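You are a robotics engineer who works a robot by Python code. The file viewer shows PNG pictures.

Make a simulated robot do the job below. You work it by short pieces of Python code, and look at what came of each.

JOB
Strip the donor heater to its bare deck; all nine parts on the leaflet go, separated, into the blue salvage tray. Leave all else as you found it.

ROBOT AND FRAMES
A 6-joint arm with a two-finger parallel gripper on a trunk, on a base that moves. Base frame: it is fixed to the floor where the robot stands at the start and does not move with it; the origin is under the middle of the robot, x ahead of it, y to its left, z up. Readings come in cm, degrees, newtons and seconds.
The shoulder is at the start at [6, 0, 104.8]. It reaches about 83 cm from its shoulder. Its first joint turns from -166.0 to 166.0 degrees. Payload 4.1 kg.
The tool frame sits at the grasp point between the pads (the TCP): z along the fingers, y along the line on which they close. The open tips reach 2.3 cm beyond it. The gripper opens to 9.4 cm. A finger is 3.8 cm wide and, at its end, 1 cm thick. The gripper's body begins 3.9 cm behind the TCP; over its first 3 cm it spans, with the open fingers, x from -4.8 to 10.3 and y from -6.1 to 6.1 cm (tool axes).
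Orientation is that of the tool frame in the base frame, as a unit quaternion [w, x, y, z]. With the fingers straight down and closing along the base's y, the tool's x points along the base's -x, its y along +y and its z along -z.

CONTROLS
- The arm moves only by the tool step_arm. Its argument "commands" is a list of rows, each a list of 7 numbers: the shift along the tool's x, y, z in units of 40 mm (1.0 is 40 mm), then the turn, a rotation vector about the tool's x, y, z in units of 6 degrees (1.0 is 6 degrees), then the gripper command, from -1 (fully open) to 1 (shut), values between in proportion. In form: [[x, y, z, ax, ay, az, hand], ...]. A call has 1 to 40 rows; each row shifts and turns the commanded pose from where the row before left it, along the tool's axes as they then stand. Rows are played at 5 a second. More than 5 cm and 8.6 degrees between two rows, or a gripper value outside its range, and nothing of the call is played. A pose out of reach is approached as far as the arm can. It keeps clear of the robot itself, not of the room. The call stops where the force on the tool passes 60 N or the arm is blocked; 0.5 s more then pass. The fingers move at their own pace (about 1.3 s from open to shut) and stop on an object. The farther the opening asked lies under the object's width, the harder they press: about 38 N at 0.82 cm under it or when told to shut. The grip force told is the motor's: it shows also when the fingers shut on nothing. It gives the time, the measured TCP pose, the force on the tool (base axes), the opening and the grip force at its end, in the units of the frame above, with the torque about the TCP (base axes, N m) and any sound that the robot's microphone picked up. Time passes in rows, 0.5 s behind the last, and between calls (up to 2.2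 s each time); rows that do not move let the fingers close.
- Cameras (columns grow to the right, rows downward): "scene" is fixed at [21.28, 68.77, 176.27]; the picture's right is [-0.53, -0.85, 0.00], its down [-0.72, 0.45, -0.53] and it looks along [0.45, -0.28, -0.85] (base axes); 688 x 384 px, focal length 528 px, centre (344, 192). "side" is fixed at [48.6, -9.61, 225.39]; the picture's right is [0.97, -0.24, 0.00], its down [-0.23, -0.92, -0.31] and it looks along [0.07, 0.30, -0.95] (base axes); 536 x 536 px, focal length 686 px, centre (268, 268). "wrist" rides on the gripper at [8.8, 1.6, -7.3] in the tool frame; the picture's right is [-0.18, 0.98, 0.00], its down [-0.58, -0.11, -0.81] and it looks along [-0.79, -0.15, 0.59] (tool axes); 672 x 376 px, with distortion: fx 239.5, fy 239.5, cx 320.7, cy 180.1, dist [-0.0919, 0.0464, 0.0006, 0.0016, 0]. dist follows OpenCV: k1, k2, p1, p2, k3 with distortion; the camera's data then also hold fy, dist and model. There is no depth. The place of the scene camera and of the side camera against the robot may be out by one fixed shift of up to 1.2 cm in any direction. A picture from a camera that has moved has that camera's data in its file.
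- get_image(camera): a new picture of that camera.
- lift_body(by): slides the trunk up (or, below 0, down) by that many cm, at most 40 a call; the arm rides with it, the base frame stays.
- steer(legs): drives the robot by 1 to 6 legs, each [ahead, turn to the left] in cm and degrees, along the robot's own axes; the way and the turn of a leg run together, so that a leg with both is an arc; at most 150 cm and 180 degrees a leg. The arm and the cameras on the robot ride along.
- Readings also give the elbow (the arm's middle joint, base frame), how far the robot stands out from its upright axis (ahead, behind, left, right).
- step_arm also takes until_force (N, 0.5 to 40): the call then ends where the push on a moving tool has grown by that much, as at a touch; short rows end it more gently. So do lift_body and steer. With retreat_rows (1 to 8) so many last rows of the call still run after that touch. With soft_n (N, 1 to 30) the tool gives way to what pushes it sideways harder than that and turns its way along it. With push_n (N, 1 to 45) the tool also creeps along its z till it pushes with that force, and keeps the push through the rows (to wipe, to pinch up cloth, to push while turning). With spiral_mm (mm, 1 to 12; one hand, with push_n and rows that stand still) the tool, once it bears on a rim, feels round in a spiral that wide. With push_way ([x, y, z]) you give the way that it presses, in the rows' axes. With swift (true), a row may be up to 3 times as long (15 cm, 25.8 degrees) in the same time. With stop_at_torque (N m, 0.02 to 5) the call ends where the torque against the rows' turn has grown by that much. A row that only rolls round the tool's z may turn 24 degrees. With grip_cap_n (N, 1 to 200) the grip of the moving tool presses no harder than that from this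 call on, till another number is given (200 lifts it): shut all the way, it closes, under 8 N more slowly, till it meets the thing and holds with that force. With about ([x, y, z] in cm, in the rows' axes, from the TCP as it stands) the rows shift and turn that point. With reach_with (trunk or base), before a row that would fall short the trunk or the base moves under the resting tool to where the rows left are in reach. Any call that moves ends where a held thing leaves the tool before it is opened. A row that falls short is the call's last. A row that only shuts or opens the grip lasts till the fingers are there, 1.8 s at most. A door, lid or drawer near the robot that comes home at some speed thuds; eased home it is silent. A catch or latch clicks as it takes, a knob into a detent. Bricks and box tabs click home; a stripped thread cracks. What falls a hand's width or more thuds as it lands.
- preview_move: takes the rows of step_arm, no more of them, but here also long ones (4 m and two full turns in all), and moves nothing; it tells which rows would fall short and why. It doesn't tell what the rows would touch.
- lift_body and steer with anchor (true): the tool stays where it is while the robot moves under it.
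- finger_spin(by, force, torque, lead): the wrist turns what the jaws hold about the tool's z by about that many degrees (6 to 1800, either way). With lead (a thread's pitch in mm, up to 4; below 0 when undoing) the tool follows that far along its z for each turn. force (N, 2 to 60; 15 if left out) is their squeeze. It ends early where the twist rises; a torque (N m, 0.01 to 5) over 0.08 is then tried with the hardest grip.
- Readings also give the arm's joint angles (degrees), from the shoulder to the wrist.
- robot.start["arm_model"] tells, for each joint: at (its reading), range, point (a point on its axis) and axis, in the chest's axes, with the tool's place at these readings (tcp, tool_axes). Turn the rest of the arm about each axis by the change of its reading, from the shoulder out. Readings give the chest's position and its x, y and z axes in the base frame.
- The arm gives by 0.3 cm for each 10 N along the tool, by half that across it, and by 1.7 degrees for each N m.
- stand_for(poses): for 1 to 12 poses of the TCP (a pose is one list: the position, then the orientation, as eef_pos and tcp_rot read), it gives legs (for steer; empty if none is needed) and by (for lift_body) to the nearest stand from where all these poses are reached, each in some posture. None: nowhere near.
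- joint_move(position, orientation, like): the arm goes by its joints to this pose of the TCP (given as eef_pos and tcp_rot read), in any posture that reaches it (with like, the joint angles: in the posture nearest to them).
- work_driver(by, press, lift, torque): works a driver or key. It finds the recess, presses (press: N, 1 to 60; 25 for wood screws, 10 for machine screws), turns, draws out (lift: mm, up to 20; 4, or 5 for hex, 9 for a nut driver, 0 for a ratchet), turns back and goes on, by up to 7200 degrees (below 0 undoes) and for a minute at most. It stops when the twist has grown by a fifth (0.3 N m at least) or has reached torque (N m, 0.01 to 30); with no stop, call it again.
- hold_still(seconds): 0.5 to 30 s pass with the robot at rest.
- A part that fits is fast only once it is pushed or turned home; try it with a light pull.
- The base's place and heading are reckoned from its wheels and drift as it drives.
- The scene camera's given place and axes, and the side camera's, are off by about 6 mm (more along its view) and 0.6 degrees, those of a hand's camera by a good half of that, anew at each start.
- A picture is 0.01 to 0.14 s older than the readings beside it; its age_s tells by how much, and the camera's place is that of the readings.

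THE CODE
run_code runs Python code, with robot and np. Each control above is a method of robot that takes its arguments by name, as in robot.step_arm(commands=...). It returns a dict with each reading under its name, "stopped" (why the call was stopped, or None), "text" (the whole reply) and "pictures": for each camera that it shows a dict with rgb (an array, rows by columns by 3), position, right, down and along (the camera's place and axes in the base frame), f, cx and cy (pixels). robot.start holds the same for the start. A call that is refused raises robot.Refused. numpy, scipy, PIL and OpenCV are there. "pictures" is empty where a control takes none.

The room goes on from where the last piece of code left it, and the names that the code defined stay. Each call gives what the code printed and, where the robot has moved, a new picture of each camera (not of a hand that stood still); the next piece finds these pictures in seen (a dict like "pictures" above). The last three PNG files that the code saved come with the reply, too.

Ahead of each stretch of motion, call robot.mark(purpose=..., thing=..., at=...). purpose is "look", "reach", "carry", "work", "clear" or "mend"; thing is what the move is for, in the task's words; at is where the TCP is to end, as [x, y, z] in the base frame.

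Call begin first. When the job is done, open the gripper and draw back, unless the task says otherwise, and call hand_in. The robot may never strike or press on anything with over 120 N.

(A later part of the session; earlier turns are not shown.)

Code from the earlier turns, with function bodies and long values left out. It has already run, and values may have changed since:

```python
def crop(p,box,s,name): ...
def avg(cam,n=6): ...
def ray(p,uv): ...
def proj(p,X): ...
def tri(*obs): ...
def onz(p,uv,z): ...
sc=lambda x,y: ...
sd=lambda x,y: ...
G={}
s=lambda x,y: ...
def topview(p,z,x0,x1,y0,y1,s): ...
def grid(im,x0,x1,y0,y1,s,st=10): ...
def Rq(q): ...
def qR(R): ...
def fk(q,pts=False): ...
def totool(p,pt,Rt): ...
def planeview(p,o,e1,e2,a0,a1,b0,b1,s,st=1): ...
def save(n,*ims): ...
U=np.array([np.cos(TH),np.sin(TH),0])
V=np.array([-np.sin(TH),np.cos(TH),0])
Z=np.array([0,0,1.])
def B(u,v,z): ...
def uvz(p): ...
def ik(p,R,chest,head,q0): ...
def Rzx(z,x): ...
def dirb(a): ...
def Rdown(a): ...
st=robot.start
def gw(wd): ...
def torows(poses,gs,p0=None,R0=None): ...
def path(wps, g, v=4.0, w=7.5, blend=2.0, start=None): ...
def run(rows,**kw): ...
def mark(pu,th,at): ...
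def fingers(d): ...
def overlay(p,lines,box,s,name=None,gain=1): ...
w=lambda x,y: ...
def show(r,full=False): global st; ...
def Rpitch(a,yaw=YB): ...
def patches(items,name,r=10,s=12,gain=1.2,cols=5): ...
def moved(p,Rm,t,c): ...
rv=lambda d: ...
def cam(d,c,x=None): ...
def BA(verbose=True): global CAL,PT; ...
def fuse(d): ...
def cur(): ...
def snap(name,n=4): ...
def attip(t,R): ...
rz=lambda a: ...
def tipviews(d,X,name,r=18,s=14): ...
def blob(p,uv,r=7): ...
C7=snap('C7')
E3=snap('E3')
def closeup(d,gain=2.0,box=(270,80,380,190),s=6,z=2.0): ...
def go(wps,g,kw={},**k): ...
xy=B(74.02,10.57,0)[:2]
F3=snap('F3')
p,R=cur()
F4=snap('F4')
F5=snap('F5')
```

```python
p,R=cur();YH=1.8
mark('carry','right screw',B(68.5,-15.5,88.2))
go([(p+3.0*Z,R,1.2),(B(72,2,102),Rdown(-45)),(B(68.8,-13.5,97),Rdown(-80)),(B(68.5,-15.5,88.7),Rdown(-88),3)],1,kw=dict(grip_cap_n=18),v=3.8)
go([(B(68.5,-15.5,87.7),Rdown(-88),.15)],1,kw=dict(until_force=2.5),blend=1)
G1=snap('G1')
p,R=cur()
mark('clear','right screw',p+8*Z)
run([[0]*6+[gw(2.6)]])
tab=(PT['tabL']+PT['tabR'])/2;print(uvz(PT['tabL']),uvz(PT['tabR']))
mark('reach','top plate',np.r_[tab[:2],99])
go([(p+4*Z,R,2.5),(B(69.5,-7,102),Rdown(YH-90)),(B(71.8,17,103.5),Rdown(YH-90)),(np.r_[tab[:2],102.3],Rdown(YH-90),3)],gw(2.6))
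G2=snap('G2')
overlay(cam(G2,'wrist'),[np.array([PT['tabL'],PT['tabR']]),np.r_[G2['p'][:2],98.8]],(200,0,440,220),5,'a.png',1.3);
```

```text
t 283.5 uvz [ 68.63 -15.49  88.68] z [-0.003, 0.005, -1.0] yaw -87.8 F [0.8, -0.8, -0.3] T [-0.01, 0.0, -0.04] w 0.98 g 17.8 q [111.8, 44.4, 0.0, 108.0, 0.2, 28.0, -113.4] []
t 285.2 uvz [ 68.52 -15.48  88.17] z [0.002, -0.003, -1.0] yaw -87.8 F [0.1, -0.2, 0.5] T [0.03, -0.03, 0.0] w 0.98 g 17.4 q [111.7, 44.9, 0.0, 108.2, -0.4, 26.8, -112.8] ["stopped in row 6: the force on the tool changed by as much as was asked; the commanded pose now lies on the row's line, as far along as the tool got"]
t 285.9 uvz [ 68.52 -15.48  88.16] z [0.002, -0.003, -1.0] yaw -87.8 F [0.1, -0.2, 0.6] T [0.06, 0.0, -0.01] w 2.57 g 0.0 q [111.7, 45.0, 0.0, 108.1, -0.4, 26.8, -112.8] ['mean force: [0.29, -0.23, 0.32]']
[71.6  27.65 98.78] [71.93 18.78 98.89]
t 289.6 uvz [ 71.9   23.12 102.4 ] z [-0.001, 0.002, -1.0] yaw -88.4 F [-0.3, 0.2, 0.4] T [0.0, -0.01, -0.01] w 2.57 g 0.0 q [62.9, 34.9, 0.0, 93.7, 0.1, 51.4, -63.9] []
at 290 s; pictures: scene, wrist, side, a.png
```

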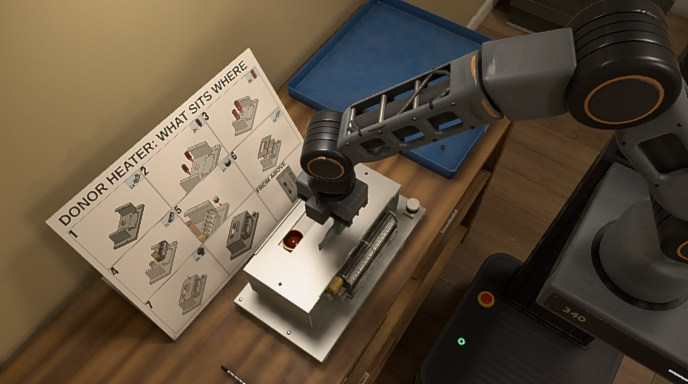

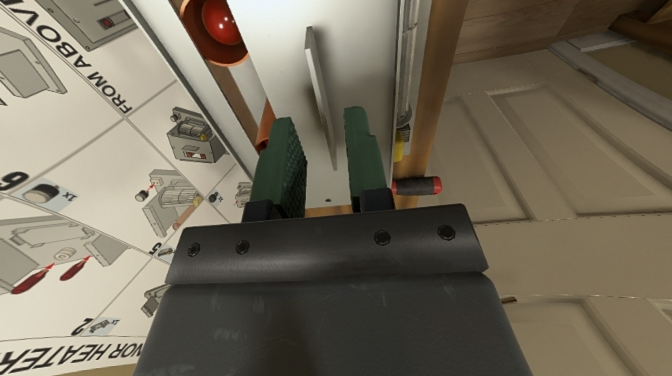

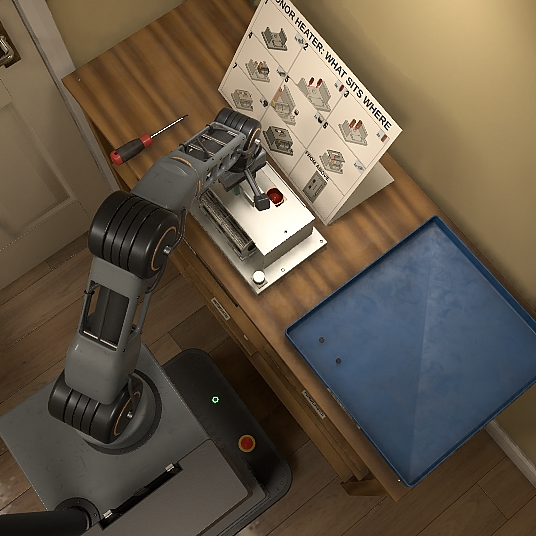

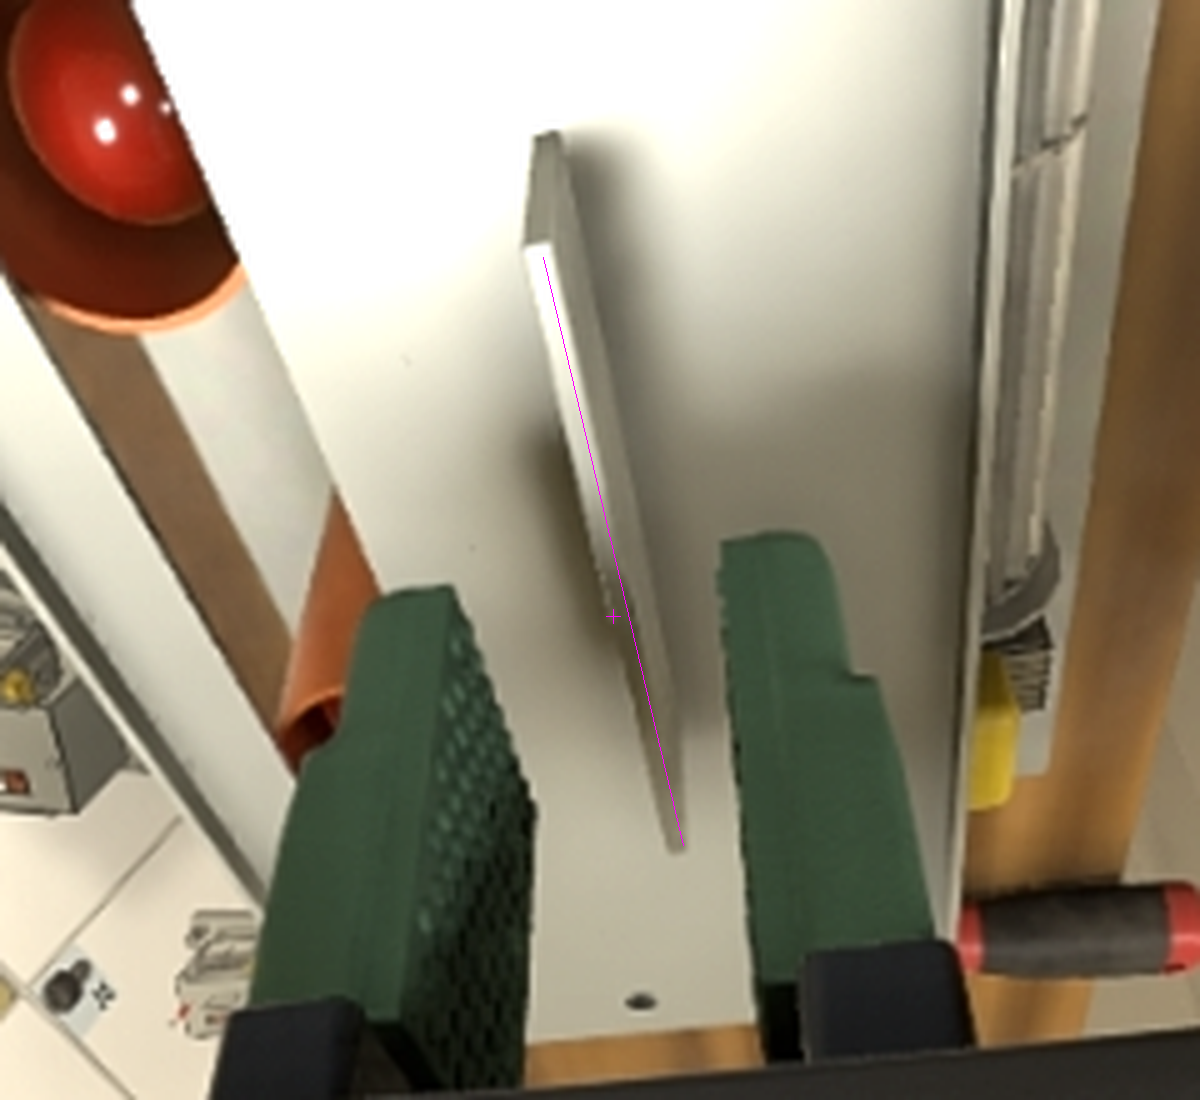

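```python
tp=B(71.83,23.2,99.0);Rt_=Rdown(YH-90)
go([(tp,Rt_,1.2)],gw(2.0))
run([[0]*6+[1]]*2,grip_cap_n=200)
G3=snap('G3')
mark('carry','top plate',B(87.7,-19.8,88.3))
go([(tp+0.6*Z,Rt_,.3),(tp+2.5*Z,Rt_,.5)],1,kw=dict(until_force=12),blend=1)
G4=snap('G4')
```

```text
t 290.9 uvz [71.7  23.21 98.92] z [-0.003, 0.001, -1.0] yaw -88.4 F [-0.2, -1.0, 0.0] T [0.0, 0.0, -0.03] w 1.9 g 0.1 q [62.7, 38.4, 0.0, 94.8, 0.2, 46.9, -63.7] []
t 291.9 uvz [71.71 23.22 98.93] z [0.001, -0.004, -1.0] yaw -88.3 F [-0.5, 1.0, -0.9] T [0.02, 0.04, -0.03] w 0.27 g 38.2 q [62.5, 38.4, 0.0, 94.8, -0.4, 46.9, -63.1] ['mean force: [0.54, 0.19, -0.02]']
t 293.9 uvz [ 71.82  23.24 101.38] z [0.002, 0.008, -1.0] yaw -88.4 F [-0.5, -0.2, -1.3] T [-0.02, 0.04, -0.01] w 0.27 g 38.2 q [62.9, 35.7, 0.0, 94.3, 0.4, 49.8, -64.0] []
at 294 s; pictures: scene, wrist, side
```

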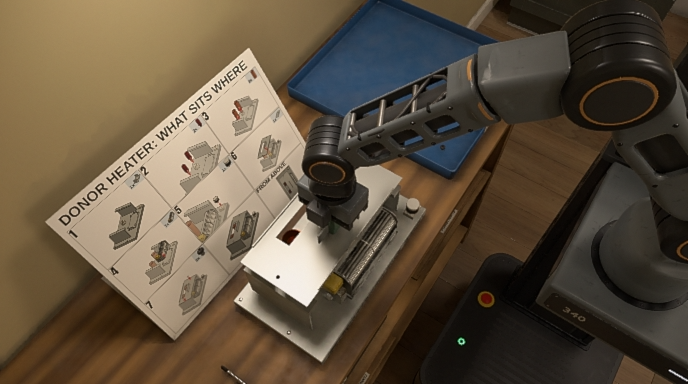

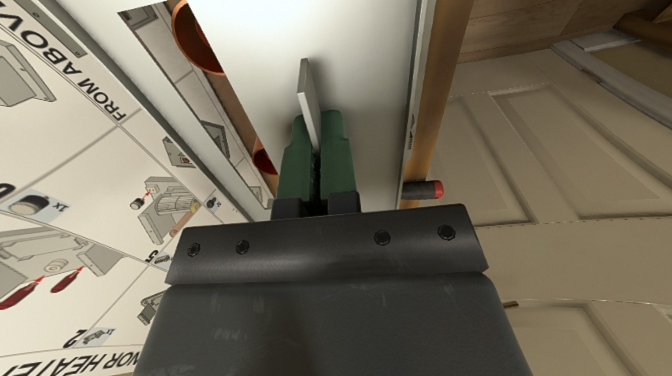

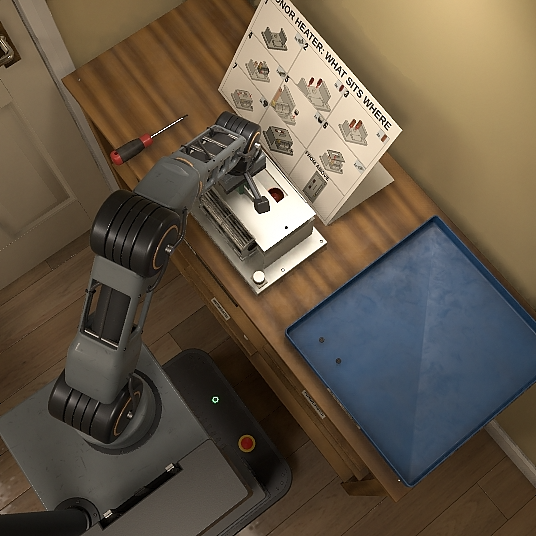

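```python
pp=B(87.7,-20.0,0)
go([(B(72,21,103.5),Rt_,2),(B(76,-9,103.5),Rt_),(B(85,-19,100),Rt_),(pp+95*Z,Rt_),(pp+89.0*Z,Rt_,2.5)],1,v=3.8)
H1=snap('H1')
go([(pp+87.4*Z,Rt_,.16)],1,kw=dict(until_force=3),blend=1)
H2=snap('H2')
crop(H2['scene'],(220,140,440,370),5,'a.png');crop(H2['side'],(150,110,340,300),6,'b.png')
```

```text
t 298.4 uvz [ 87.95 -19.92  89.19] z [-0.001, -0.006, -1.0] yaw -88.0 F [-0.1, -0.3, -2.7] T [-0.03, 0.05, -0.01] w 0.27 g 38.2 q [109.2, 75.9, 0.0, 40.8, -0.4, 63.3, -110.4] []
t 301.0 uvz [ 87.76 -20.06  88.1 ] z [0.002, -0.003, -1.0] yaw -88.4 F [0.6, 1.1, -1.6] T [-0.17, -0.01, -0.04] w 0.27 g 37.8 q [109.4, 77.0, 0.0, 40.7, -0.2, 62.1, -110.2] ["stopped in row 11: the force on the tool changed by as much as was asked; the commanded pose now lies on the row's line, as far along as the tool got"]
at 301 s; pictures: scene, wrist, side, a.png, b.png
```

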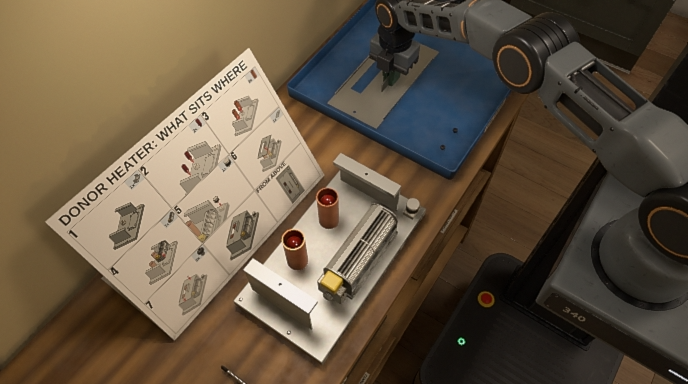

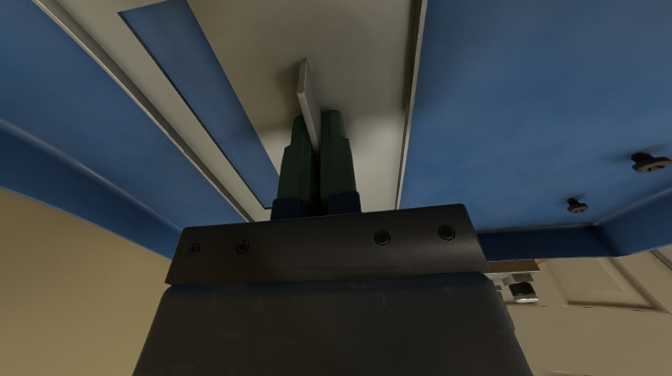

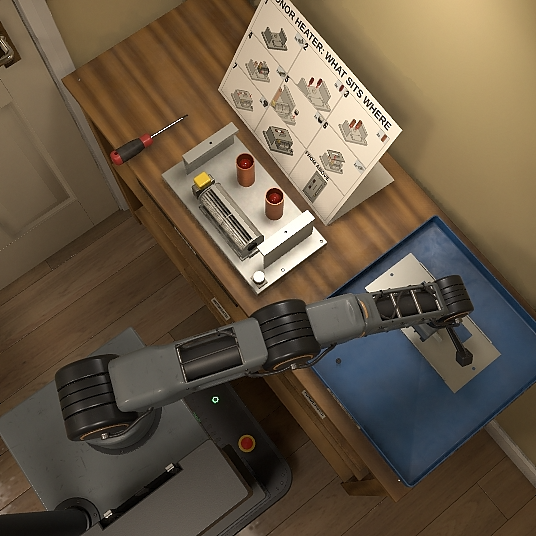

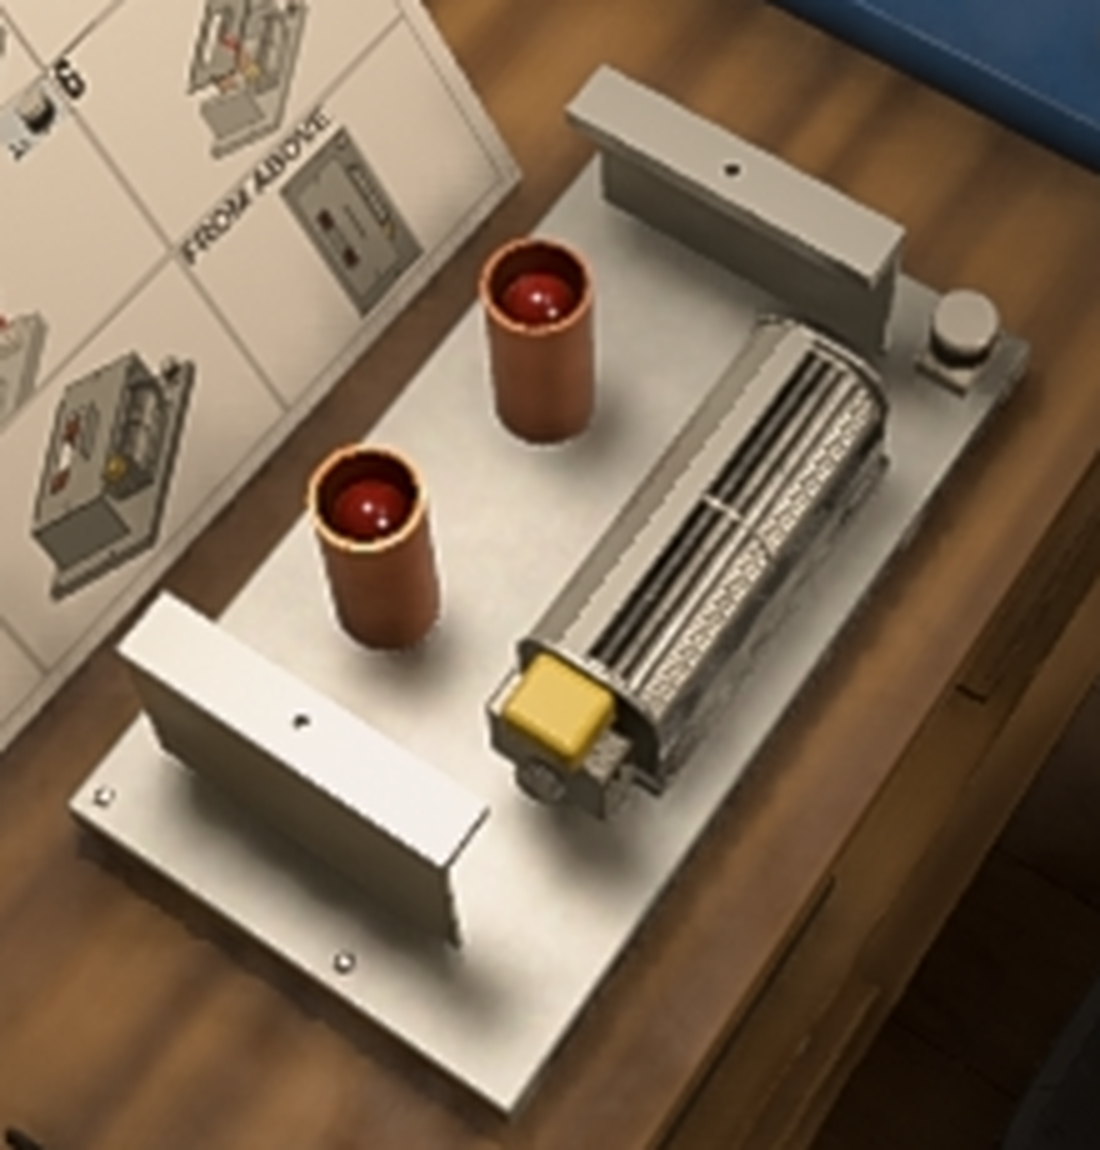

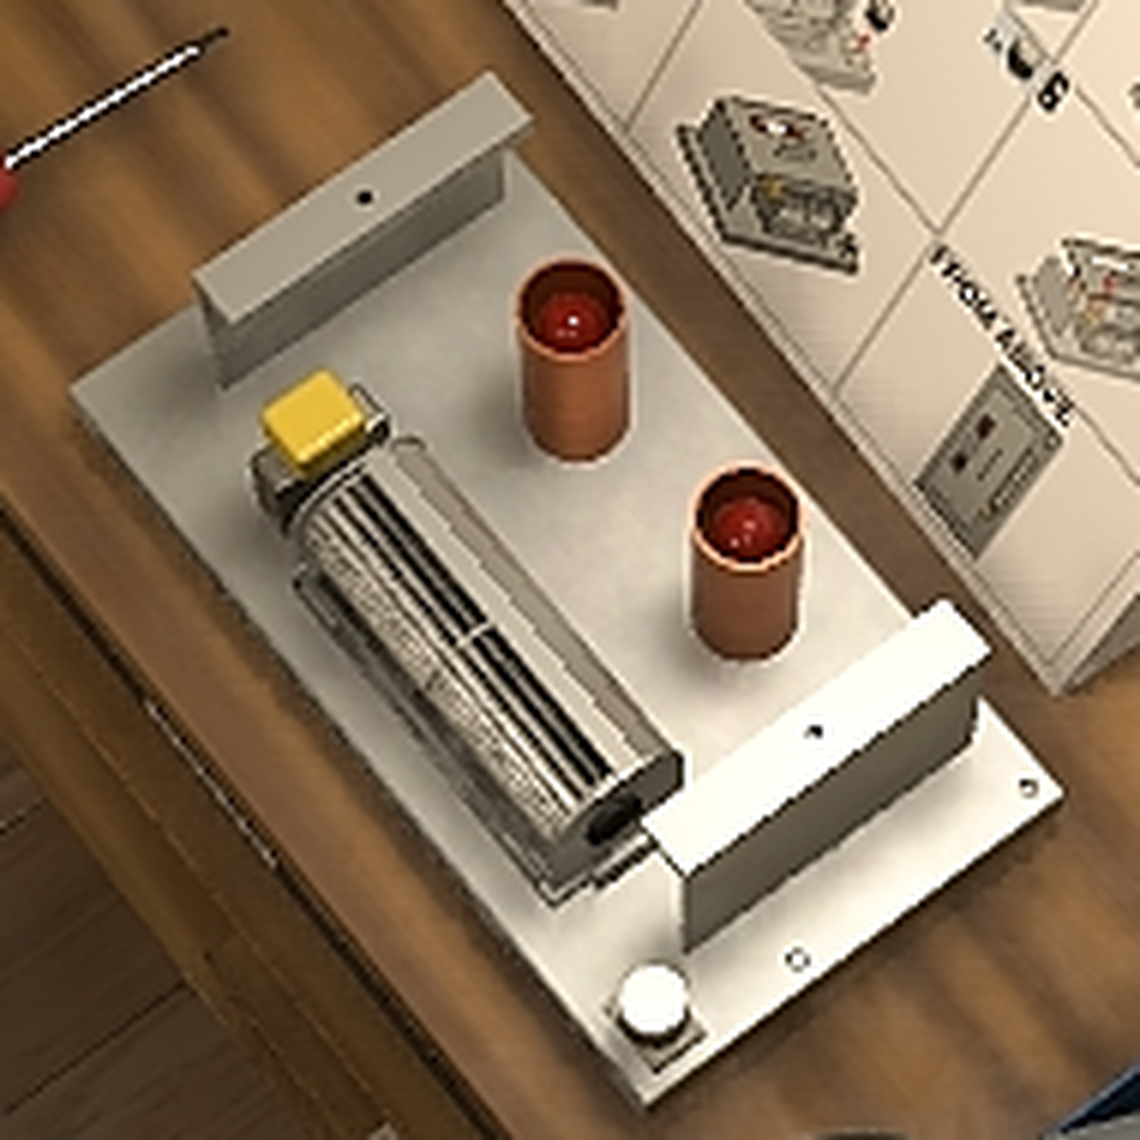

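```python
def circ(c,r,n=24): return np.array([np.array(c)+r*(np.cos(a)*U+np.sin(a)*V) for a in np.linspace(0,2*np.pi,n+1)])
CS,CD=cam(H2,'scene'),cam(H2,'side')
for k,a,b in [('yellow',(560,700),(313,414)),('fan top back R',(762,318),(675,750)),('fan top back L',(522,643),(412,438)),('ring',(722,508),(473,635)),('fan foot FR',(886,460),(555,900)),('fan foot FL',(660,792),(295,580)),('sleeveL',(366,497),(571,308)),('sleeveR',(537,286),(748,517)),('sleeveLb',(392,598),(578,410)),('sleeveRb',(545,398),(745,610)),('flangeR in',(872,276),(642,822)),('wallR foot',(884,352),(688,950)),('wallR top',(905,230),(685,873)),('flangeL in',(488,810),(232,318))]:
    X,e=tri((CS,sc(*a)),(CD,sd(*b)));G[k]=X;print(k,uvz(X),e)
X,e=tri((CS,sc(964,315)),(CD,sd(654,995)),(cam(C7,'wrist'),(381,54.5)),(cam(F5,'wrist'),(399,134.5)));print('knob',uvz(X),e);KN=X
ls=[circ(KN,1.1),circ(KN-1.8*Z,1.1)]
save('a.png',overlay(cam(C7,'wrist'),ls,(345,15,415,85),8,gain=1.4),overlay(cam(F5,'wrist'),ls,(360,85,430,155),8,gain=1.4),overlay(cam(H2,'wrist'),ls,(485,250,555,320),8,gain=2))
```

```text
yellow [67.16 30.4  95.75] [0.02 0.02]
fan top back R [70.44 13.72 93.54] [0.05 0.05]
fan top back L [70.   28.7  93.24] [0.06 0.06]
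ring [67.2  21.04 94.11] [0.02 0.02]
fan foot FR [64.91 13.35 88.12] [0.05 0.05]
fan foot FL [64.38 28.74 88.18] [0.03 0.03]
sleeveL [76.69 28.36 95.87] [0.02 0.02]
sleeveR [76.96 18.38 95.83] [0.03 0.03]
sleeveLb [76.58 28.27 87.85] [0.05 0.05]
sleeveRb [76.94 18.38 87.68] [0.04 0.04]
flangeR in [67.45 11.46 96.26] [0.04 0.04]
wallR foot [67.64  9.23 87.59] [0.01 0.01]
wallR top [67.54  9.18 96.25] [0.04 0.04]
flangeL in [66.78 34.81 96.26] [0.11 0.11]
knob [65.32  7.63 90.35] [0.07 0.28 0.13 0.14]
at 301 s; pictures: a.png
```

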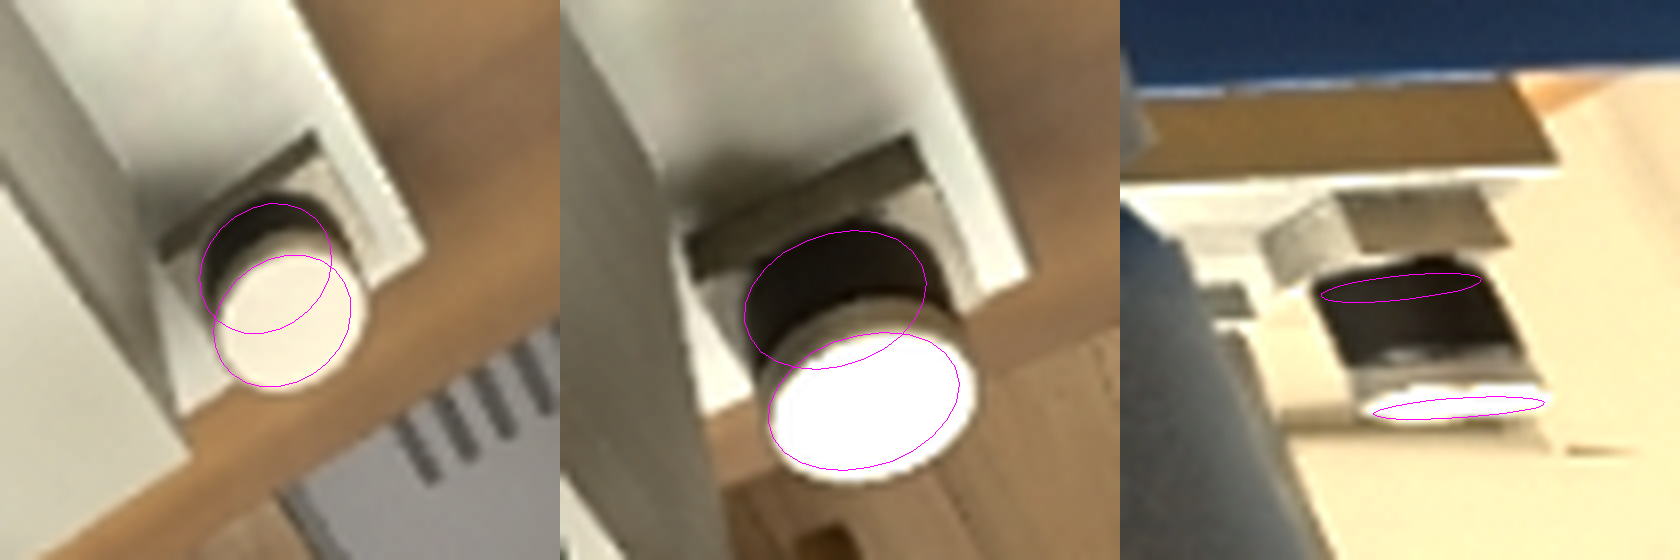

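```python
p,R=cur()
mark('clear','top plate',p+6*Z)
run([[0,0,0.02,0,0,0,gw(2.2)]])
Rk=Rpitch(-25,YH-90);print(uvz(Rk[:,2]),uvz(Rk[:,0]))
kp=B(65.4,5.95,90.85)
mark('reach','knob',kp)
go([(p+4.5*Z,R,2.5),(B(78,-11,97),Rpitch(-10,YH-90)),(kp-6*Rk[:,2],Rk),(kp-3.2*Rk[:,2],Rk,2)],lambda q:gw(2.2) if q[2]<91 and q@V<-15 else gw(4.2))
K1=snap('K1')
KN=B(65.35,7.6,90.4)
overlay(cam(K1,'wrist'),[circ(KN,1.2),circ(KN-2*Z,1.2),np.array([G['wallR foot'],G['wallR top']])],(200,0,440,220),5,'a.png',1.3);
```

```text
t 302.0 uvz [ 87.77 -20.09  87.93] z [-0.004, 0.002, -1.0] yaw -88.5 F [0.1, -0.6, -0.7] T [-0.01, -0.02, 0.0] w 2.17 g 0.1 q [109.5, 77.6, 0.0, 39.7, 0.1, 62.9, -110.4] []
[-0.01  0.42 -0.91] [ 0.03 -0.91 -0.42]
t 305.1 uvz [65.42  4.52 93.79] z [-0.01, 0.42, -0.908] yaw -87.8 F [-0.6, -0.6, -0.2] T [0.0, 0.02, 0.02] w 4.18 g 0.1 q [95.3, 33.0, 0.0, 122.5, 45.2, 36.1, -136.4] []
at 305 s; pictures: scene, wrist, side, a.png
```

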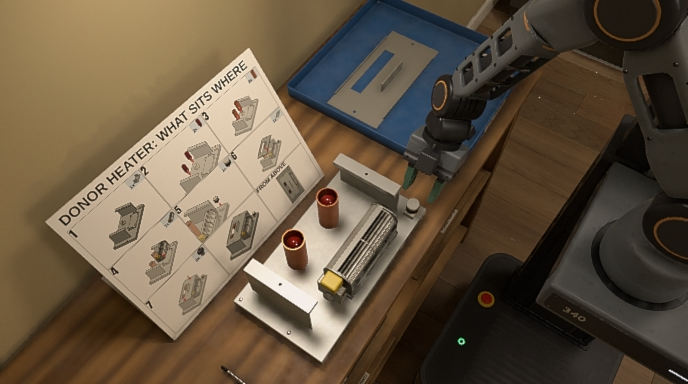

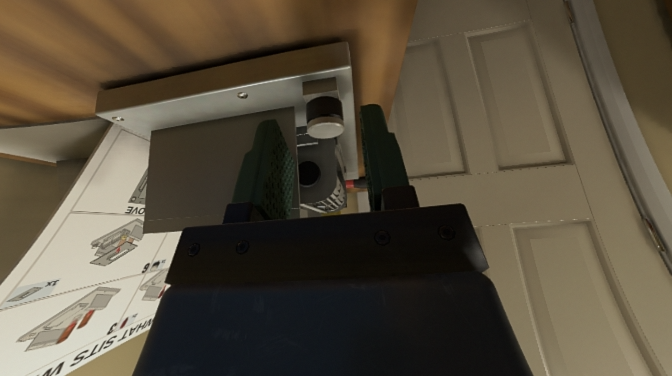

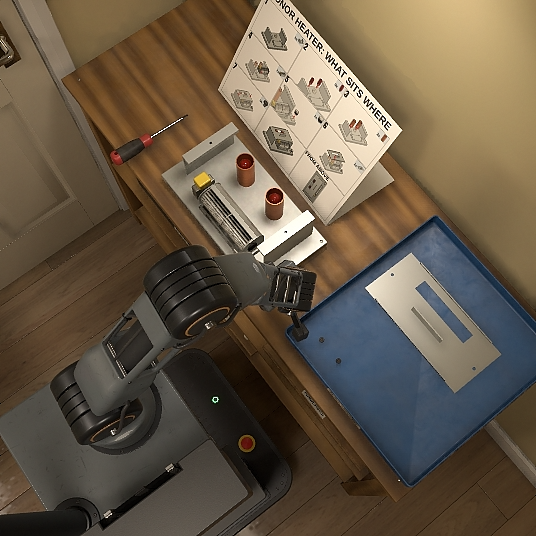

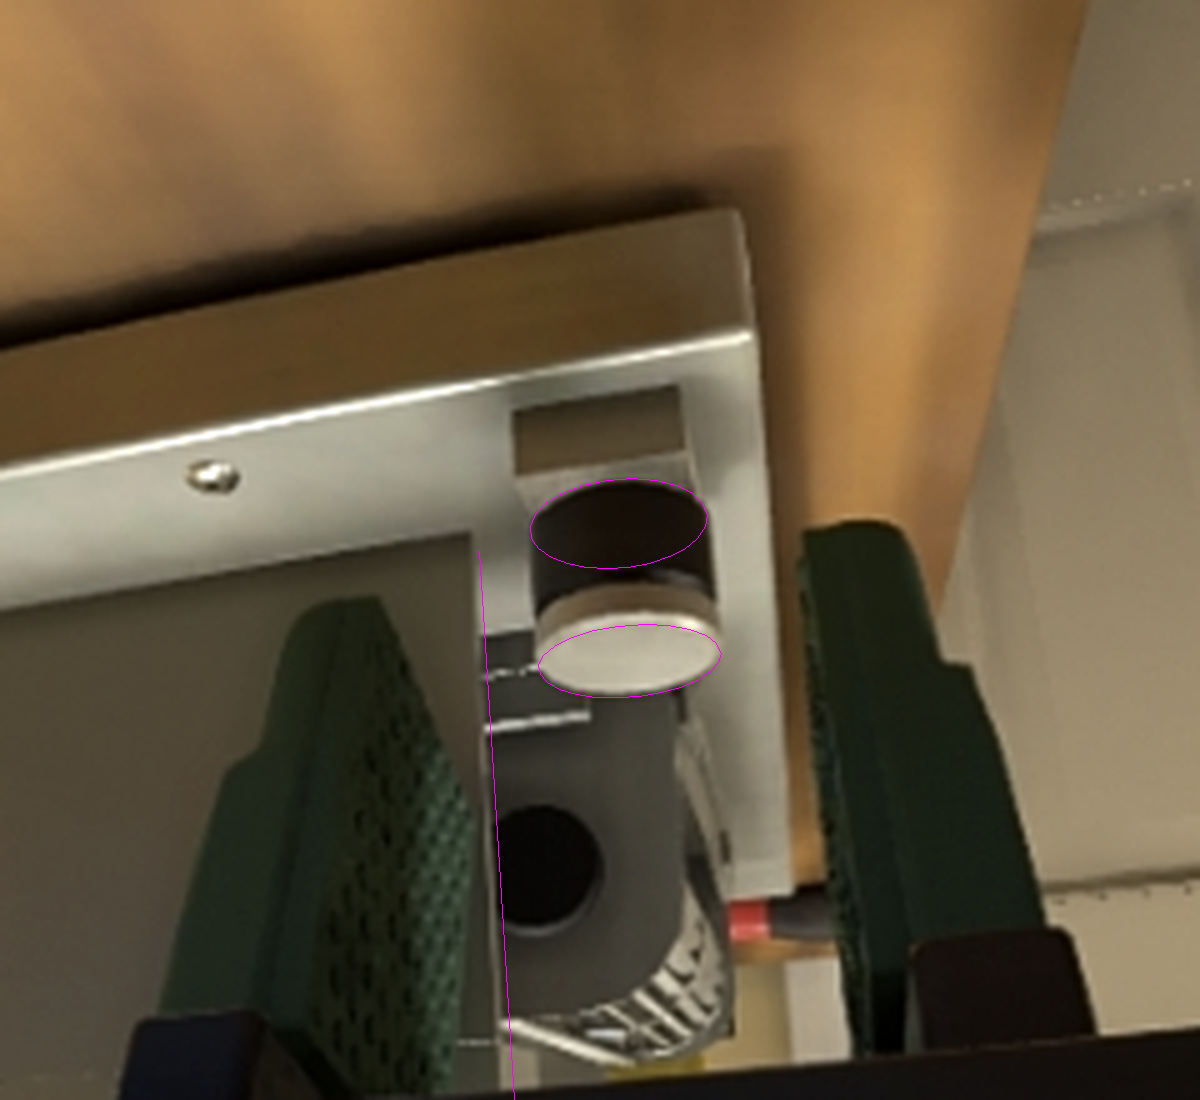

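```python
kp=B(65.4,5.9,90.85)
go([(kp,Rk,.6)],gw(3.8),kw=dict(until_force=4),blend=1)
K2=snap('K2')
if not st['stopped']:
    run([[0]*6+[1]]*2);K3=snap('K3')
    p,R=cur();mark('work','knob',p+2*Z)
    go([(p+1.0*Z,R,.2)],1,kw=dict(until_force=20),blend=1)
    K4=snap('K4')
    save('a.png',overlay(K3['wrist'],[],(220,20,420,220),4,gain=1.5),overlay(K4['wrist'],[],(220,20,420,220),4,gain=1.5))
```

```text
t 307.0 uvz [65.2   5.63 90.71] z [-0.015, 0.427, -0.904] yaw -87.9 F [0.3, -1.1, 0.2] T [0.03, 0.01, 0.02] w 3.75 g 0.1 q [93.5, 38.2, 0.0, 121.3, 50.6, 33.5, -140.8] []
t 308.2 uvz [65.3   5.74 90.67] z [-0.015, 0.427, -0.904] yaw -87.9 F [-0.5, 0.1, 1.2] T [-0.09, 0.14, -0.02] w 2.37 g 38.4 q [93.5, 38.2, 0.0, 121.4, 50.8, 33.4, -141.0] ['mean force: [-0.1, 0.09, 0.17]']
t 309.9 uvz [65.24  5.74 91.78] z [-0.017, 0.427, -0.904] yaw -87.8 F [0.1, -0.1, 0.0] T [0.0, 0.02, -0.01] w 2.37 g 38.0 q [93.4, 36.3, 0.0, 121.9, 49.2, 34.3, -139.0] ['heard: pop']
at 310 s; pictures: scene, wrist, side, a.png
```

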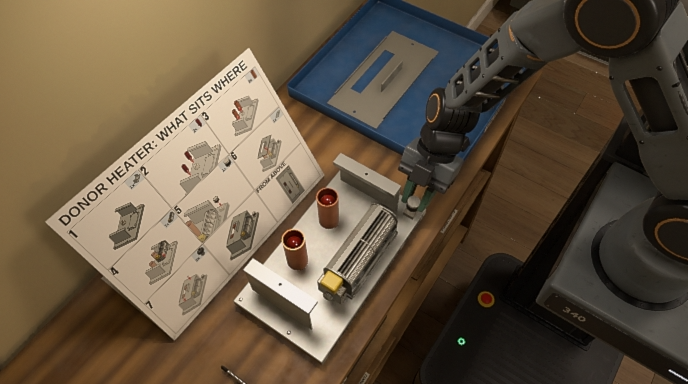

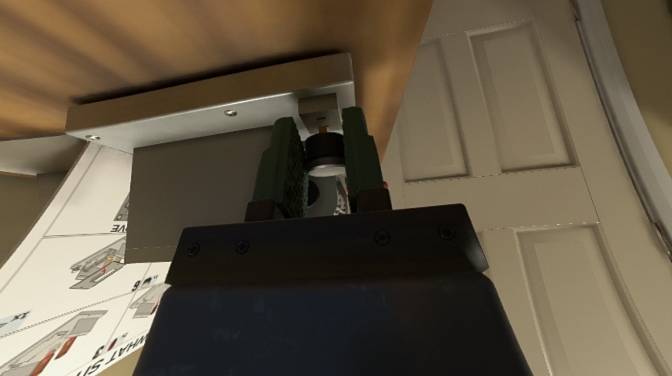

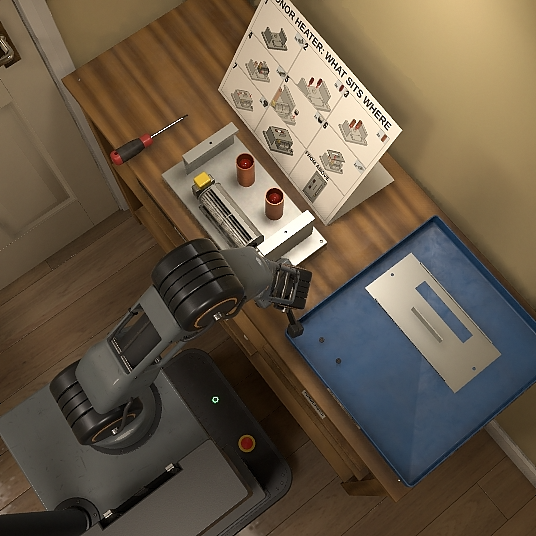

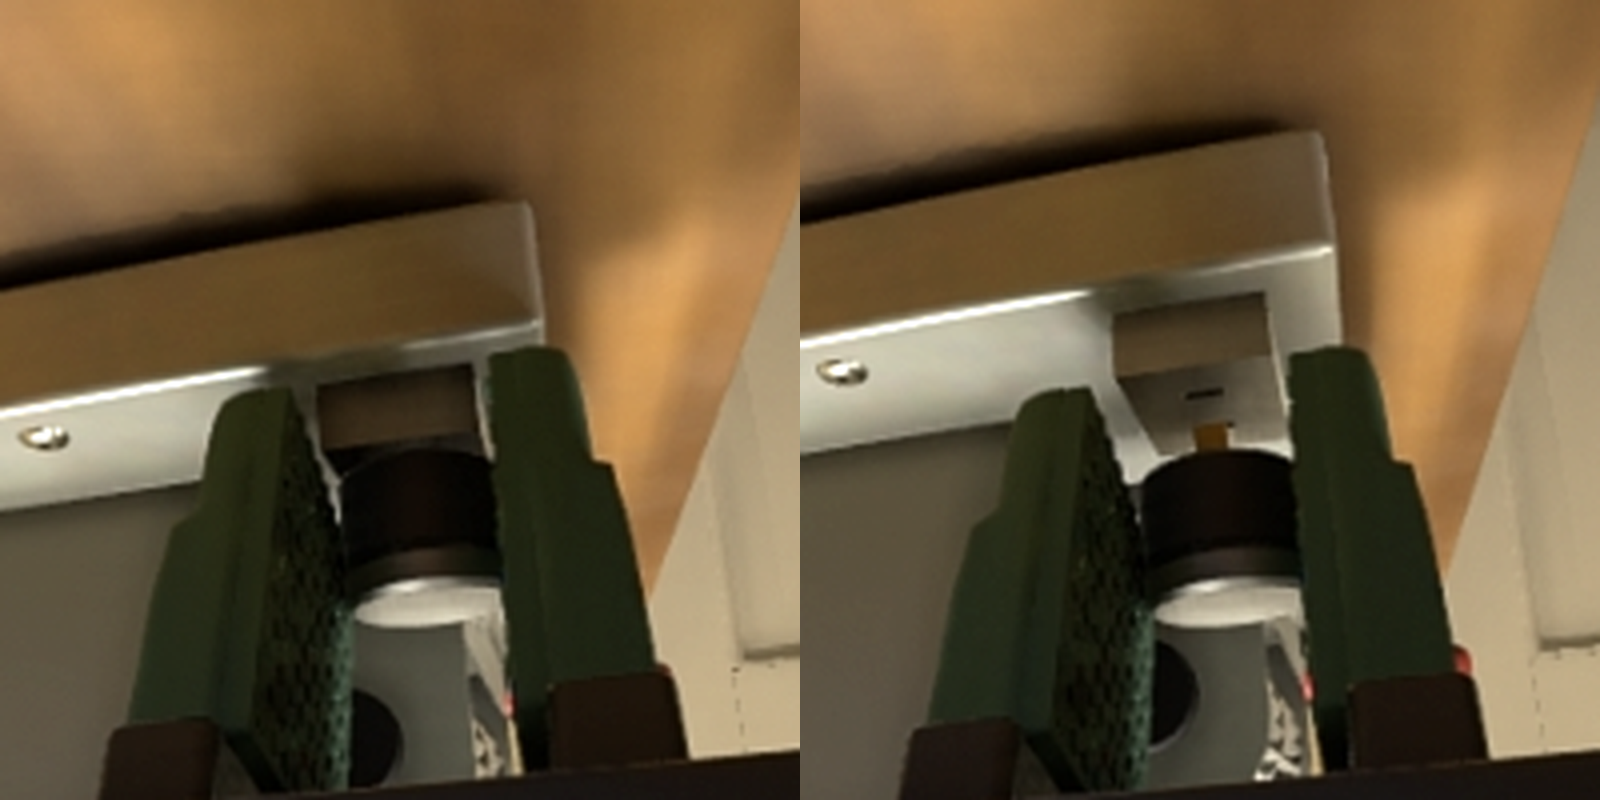

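```python
p,R=cur();kq=B(69.2,-22.8,0)
mark('carry','knob',kq+88.4*Z)
go([(p+2*Z-.5*V,R,1.2),(B(67,-4,95),Rk),(B(69,-19,94),Rk),(kq+89.2*Z,Rk,2.5)],1,v=3.8)
go([(kq+87.8*Z,Rk,.16)],1,kw=dict(until_force=2.5),blend=1)
K5=snap('K5')
def br(p,g): q=dict(p);q['rgb']=np.clip(p['rgb']*float(g),0,255).astype(np.uint8);return q
save('a.png',planeview(br(cam(K1,'wrist'),1.8),B(0,13.6,0),U,-Z,62,74,-97,-86,45),planeview(cam(H2,'side'),B(0,13.6,0),U,-Z,62,74,-97,-86,45),planeview(cam(H2,'scene'),B(0,28.7,0),U,-Z,62,74,-97,-86,45))
save('b.png',planeview(cam(H2,'side'),B(0,0,93.3),-V,-U,-38,-8,-82,-60,25,2),planeview(cam(H2,'scene'),B(0,0,93.3),-V,-U,-38,-8,-82,-60,25,2))
```

```text
t 312.9 uvz [ 69.01 -22.64  89.34] z [-0.009, 0.419, -0.908] yaw -88.3 F [1.0, 0.2, -0.1] T [0.01, 0.01, -0.01] w 2.37 g 38.5 q [127.1, 54.5, 0.0, 88.0, 23.6, 55.6, -144.5] []
t 315.2 uvz [ 69.35 -22.84  88.32] z [-0.009, 0.419, -0.908] yaw -88.5 F [0.1, 0.2, 0.4] T [0.0, 0.01, -0.02] w 2.37 g 37.9 q [127.1, 56.2, 0.0, 86.8, 23.7, 55.3, -144.7] ["stopped in row 9: the force on the tool changed by as much as was asked; the commanded pose now lies on the row's line, as far along as the tool got"]
at 315 s; pictures: scene, wrist, side, a.png, b.png
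```

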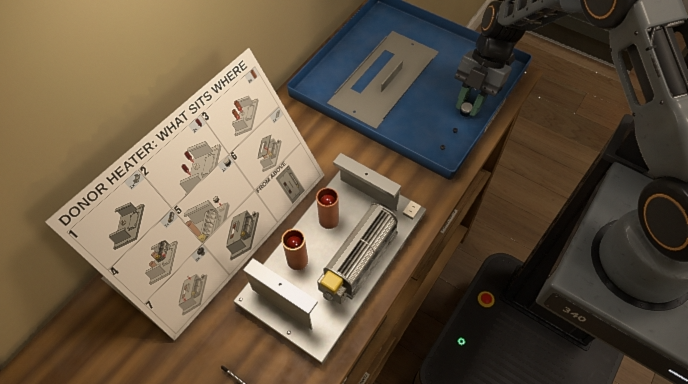

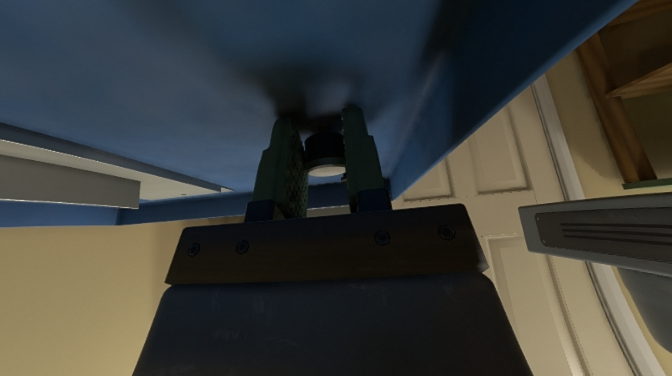

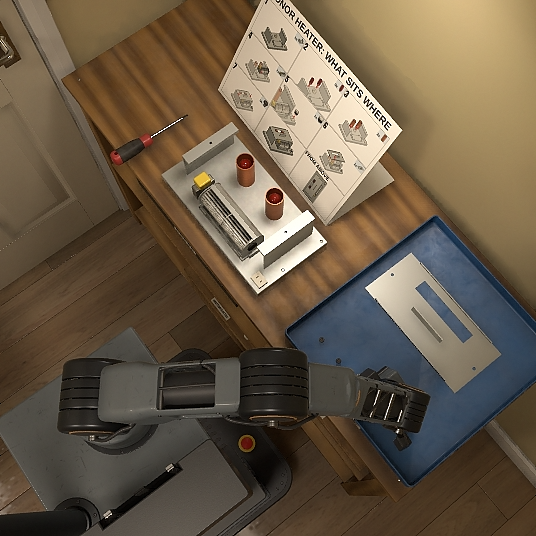

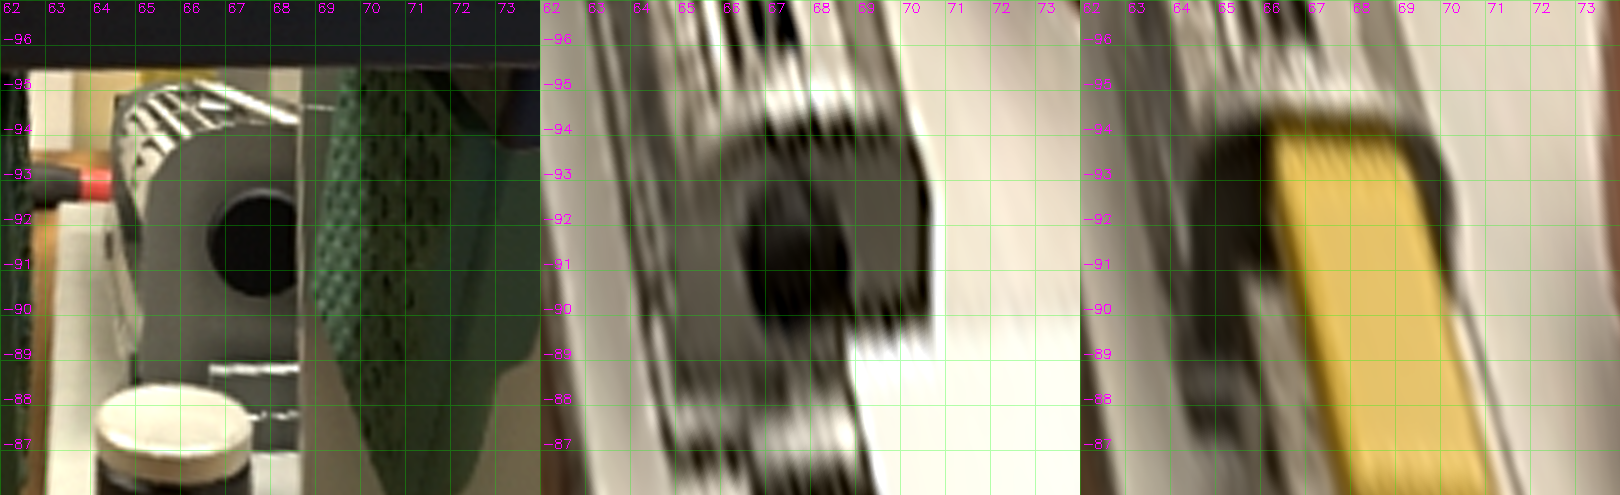

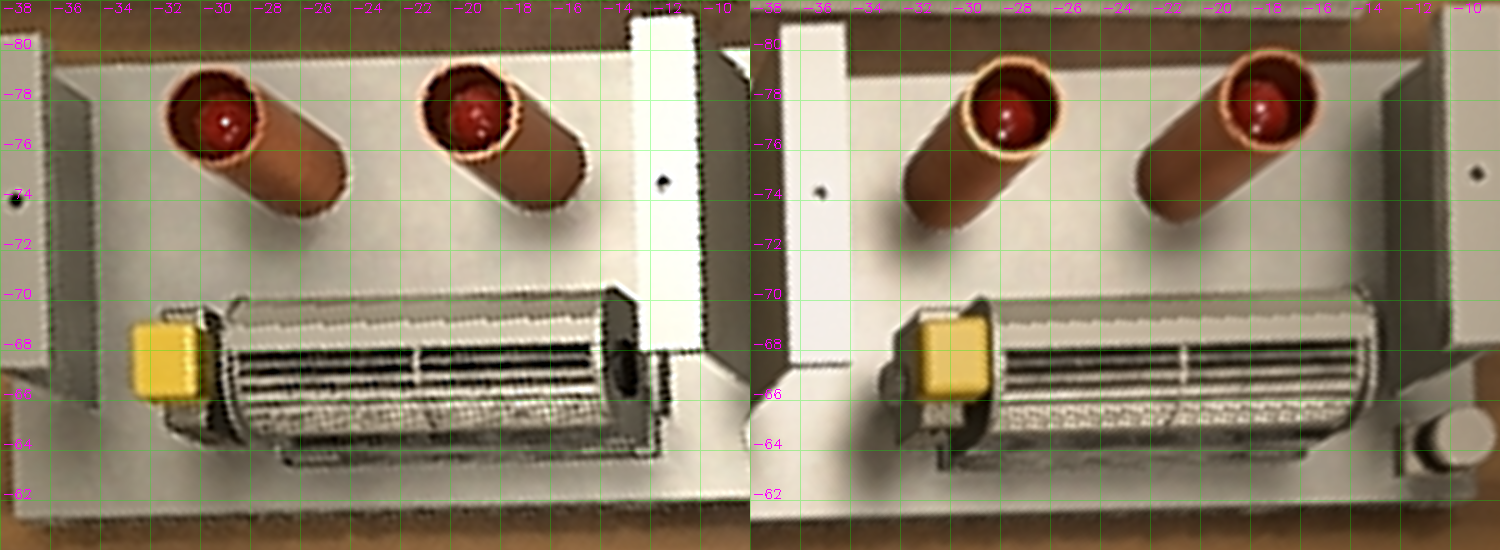

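```python
p,R=cur()
mark('clear','knob',p+6*Z)
run([[0]*6+[gw(4.0)]])
fp=B(67.47,25.0,0)
mark('reach','blower',fp+92.4*Z)
go([(p+4.5*Z,R,2.5),(B(68.5,-8,102),Rpitch(-12,YH-90)),(B(67.7,19,102),Rt_),(fp+101*Z,Rt_,3),(fp+97.8*Z,Rt_,2)],lambda q:gw(4.0) if q[2]<92 else gw(7.6))
L1=snap('L1')
save('a.png',planeview(br(cam(L1,'wrist'),1.3),fp+91.5*Z,dirb(YH-90),-dirb(YH),-10,10,-6,6,50))
```

```text
t 316.0 uvz [ 69.24 -22.95  88.23] z [-0.009, 0.419, -0.908] yaw -88.5 F [0.2, -0.3, -0.9] T [0.0, -0.01, 0.0] w 3.99 g 0.0 q [127.1, 56.1, 0.0, 87.0, 23.7, 55.2, -144.7] ['mean force: [0.14, 0.35, 0.4]']
t 320.3 uvz [67.25 24.94 98.03] z [-0.005, 0.004, -1.0] yaw -88.1 F [-0.4, -1.1, 0.3] T [0.0, -0.03, -0.04] w 7.59 g 0.1 q [58.3, 35.2, 0.0, 102.4, 0.6, 42.6, -60.1] []
at 320 s; pictures: scene, wrist, side, a.png
```

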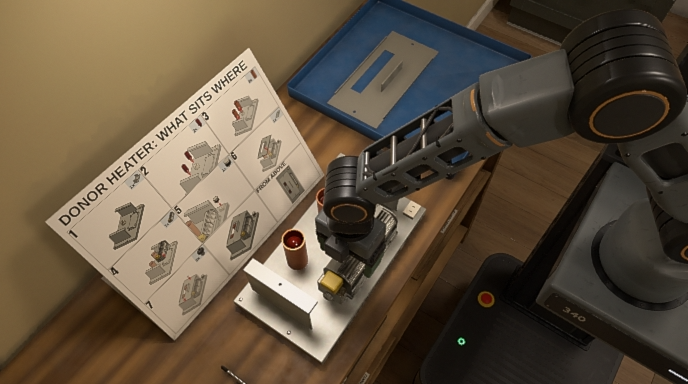

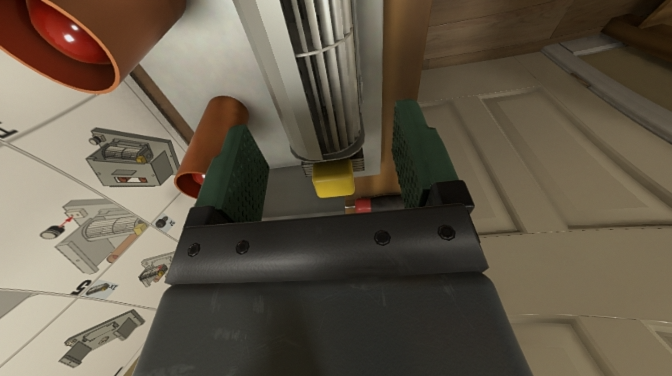

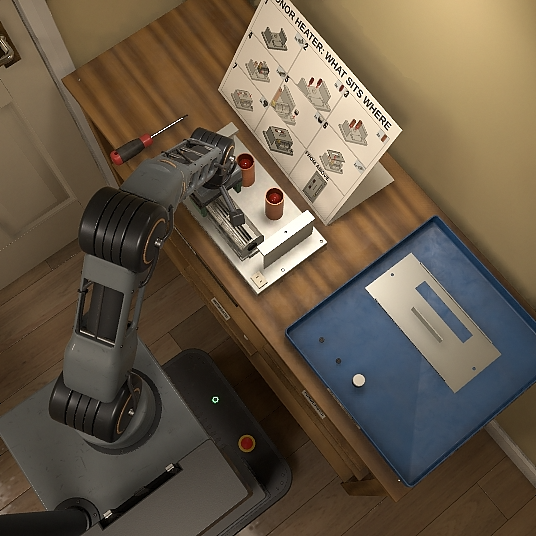

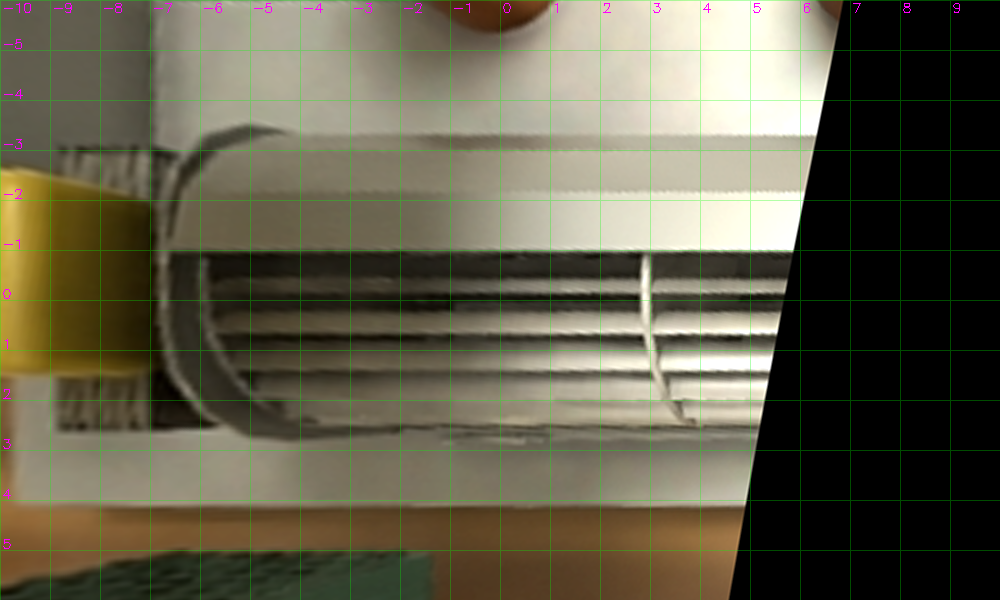

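```python
fp=B(67.58,25.0,0)
go([(fp+92.45*Z,Rt_,.5)],gw(7.6),kw=dict(until_force=5),blend=1)
L2=snap('L2')
if not st['stopped']:
    run([[0]*6+[1]]*2,grip_cap_n=30);L3=snap('L3')
    p,R=cur();mark('carry','blower',B(77.3,-28,90.3))
    go([(p+0.8*Z,R,.25),(p+2.5*Z,R,.5)],1,kw=dict(until_force=20),blend=1)
    L4=snap('L4')
    save('a.png',overlay(L3['wrist'],[],(220,0,420,220),4,gain=1.3),overlay(L4['wrist'],[],(220,0,420,220),4,gain=1.3))
```

```text
t 323.3 uvz [67.62 25.1  92.26] z [0.001, -0.004, -1.0] yaw -88.1 F [0.1, -0.8, -0.5] T [-0.02, 0.02, 0.01] w 7.59 g 0.0 q [58.1, 42.9, 0.0, 101.1, -0.2, 36.1, -59.3] []
t 324.7 uvz [67.64 25.1  92.31] z [0.001, -0.004, -1.0] yaw -88.1 F [0.2, 0.1, 1.2] T [-0.36, -0.17, -0.07] w 5.8 g 30.6 q [58.1, 42.8, 0.0, 101.1, -0.2, 36.2, -59.3] ['mean force: [-0.06, 0.03, 0.02]']
t 326.7 uvz [67.57 25.18 94.9 ] z [0.001, 0.003, -1.0] yaw -87.8 F [0.2, -0.4, -4.9] T [0.13, 0.05, 0.02] w 5.8 g 30.3 q [58.1, 39.4, 0.0, 101.7, 0.2, 38.9, -59.5] []
at 327 s; pictures: scene, wrist, side, a.png
```

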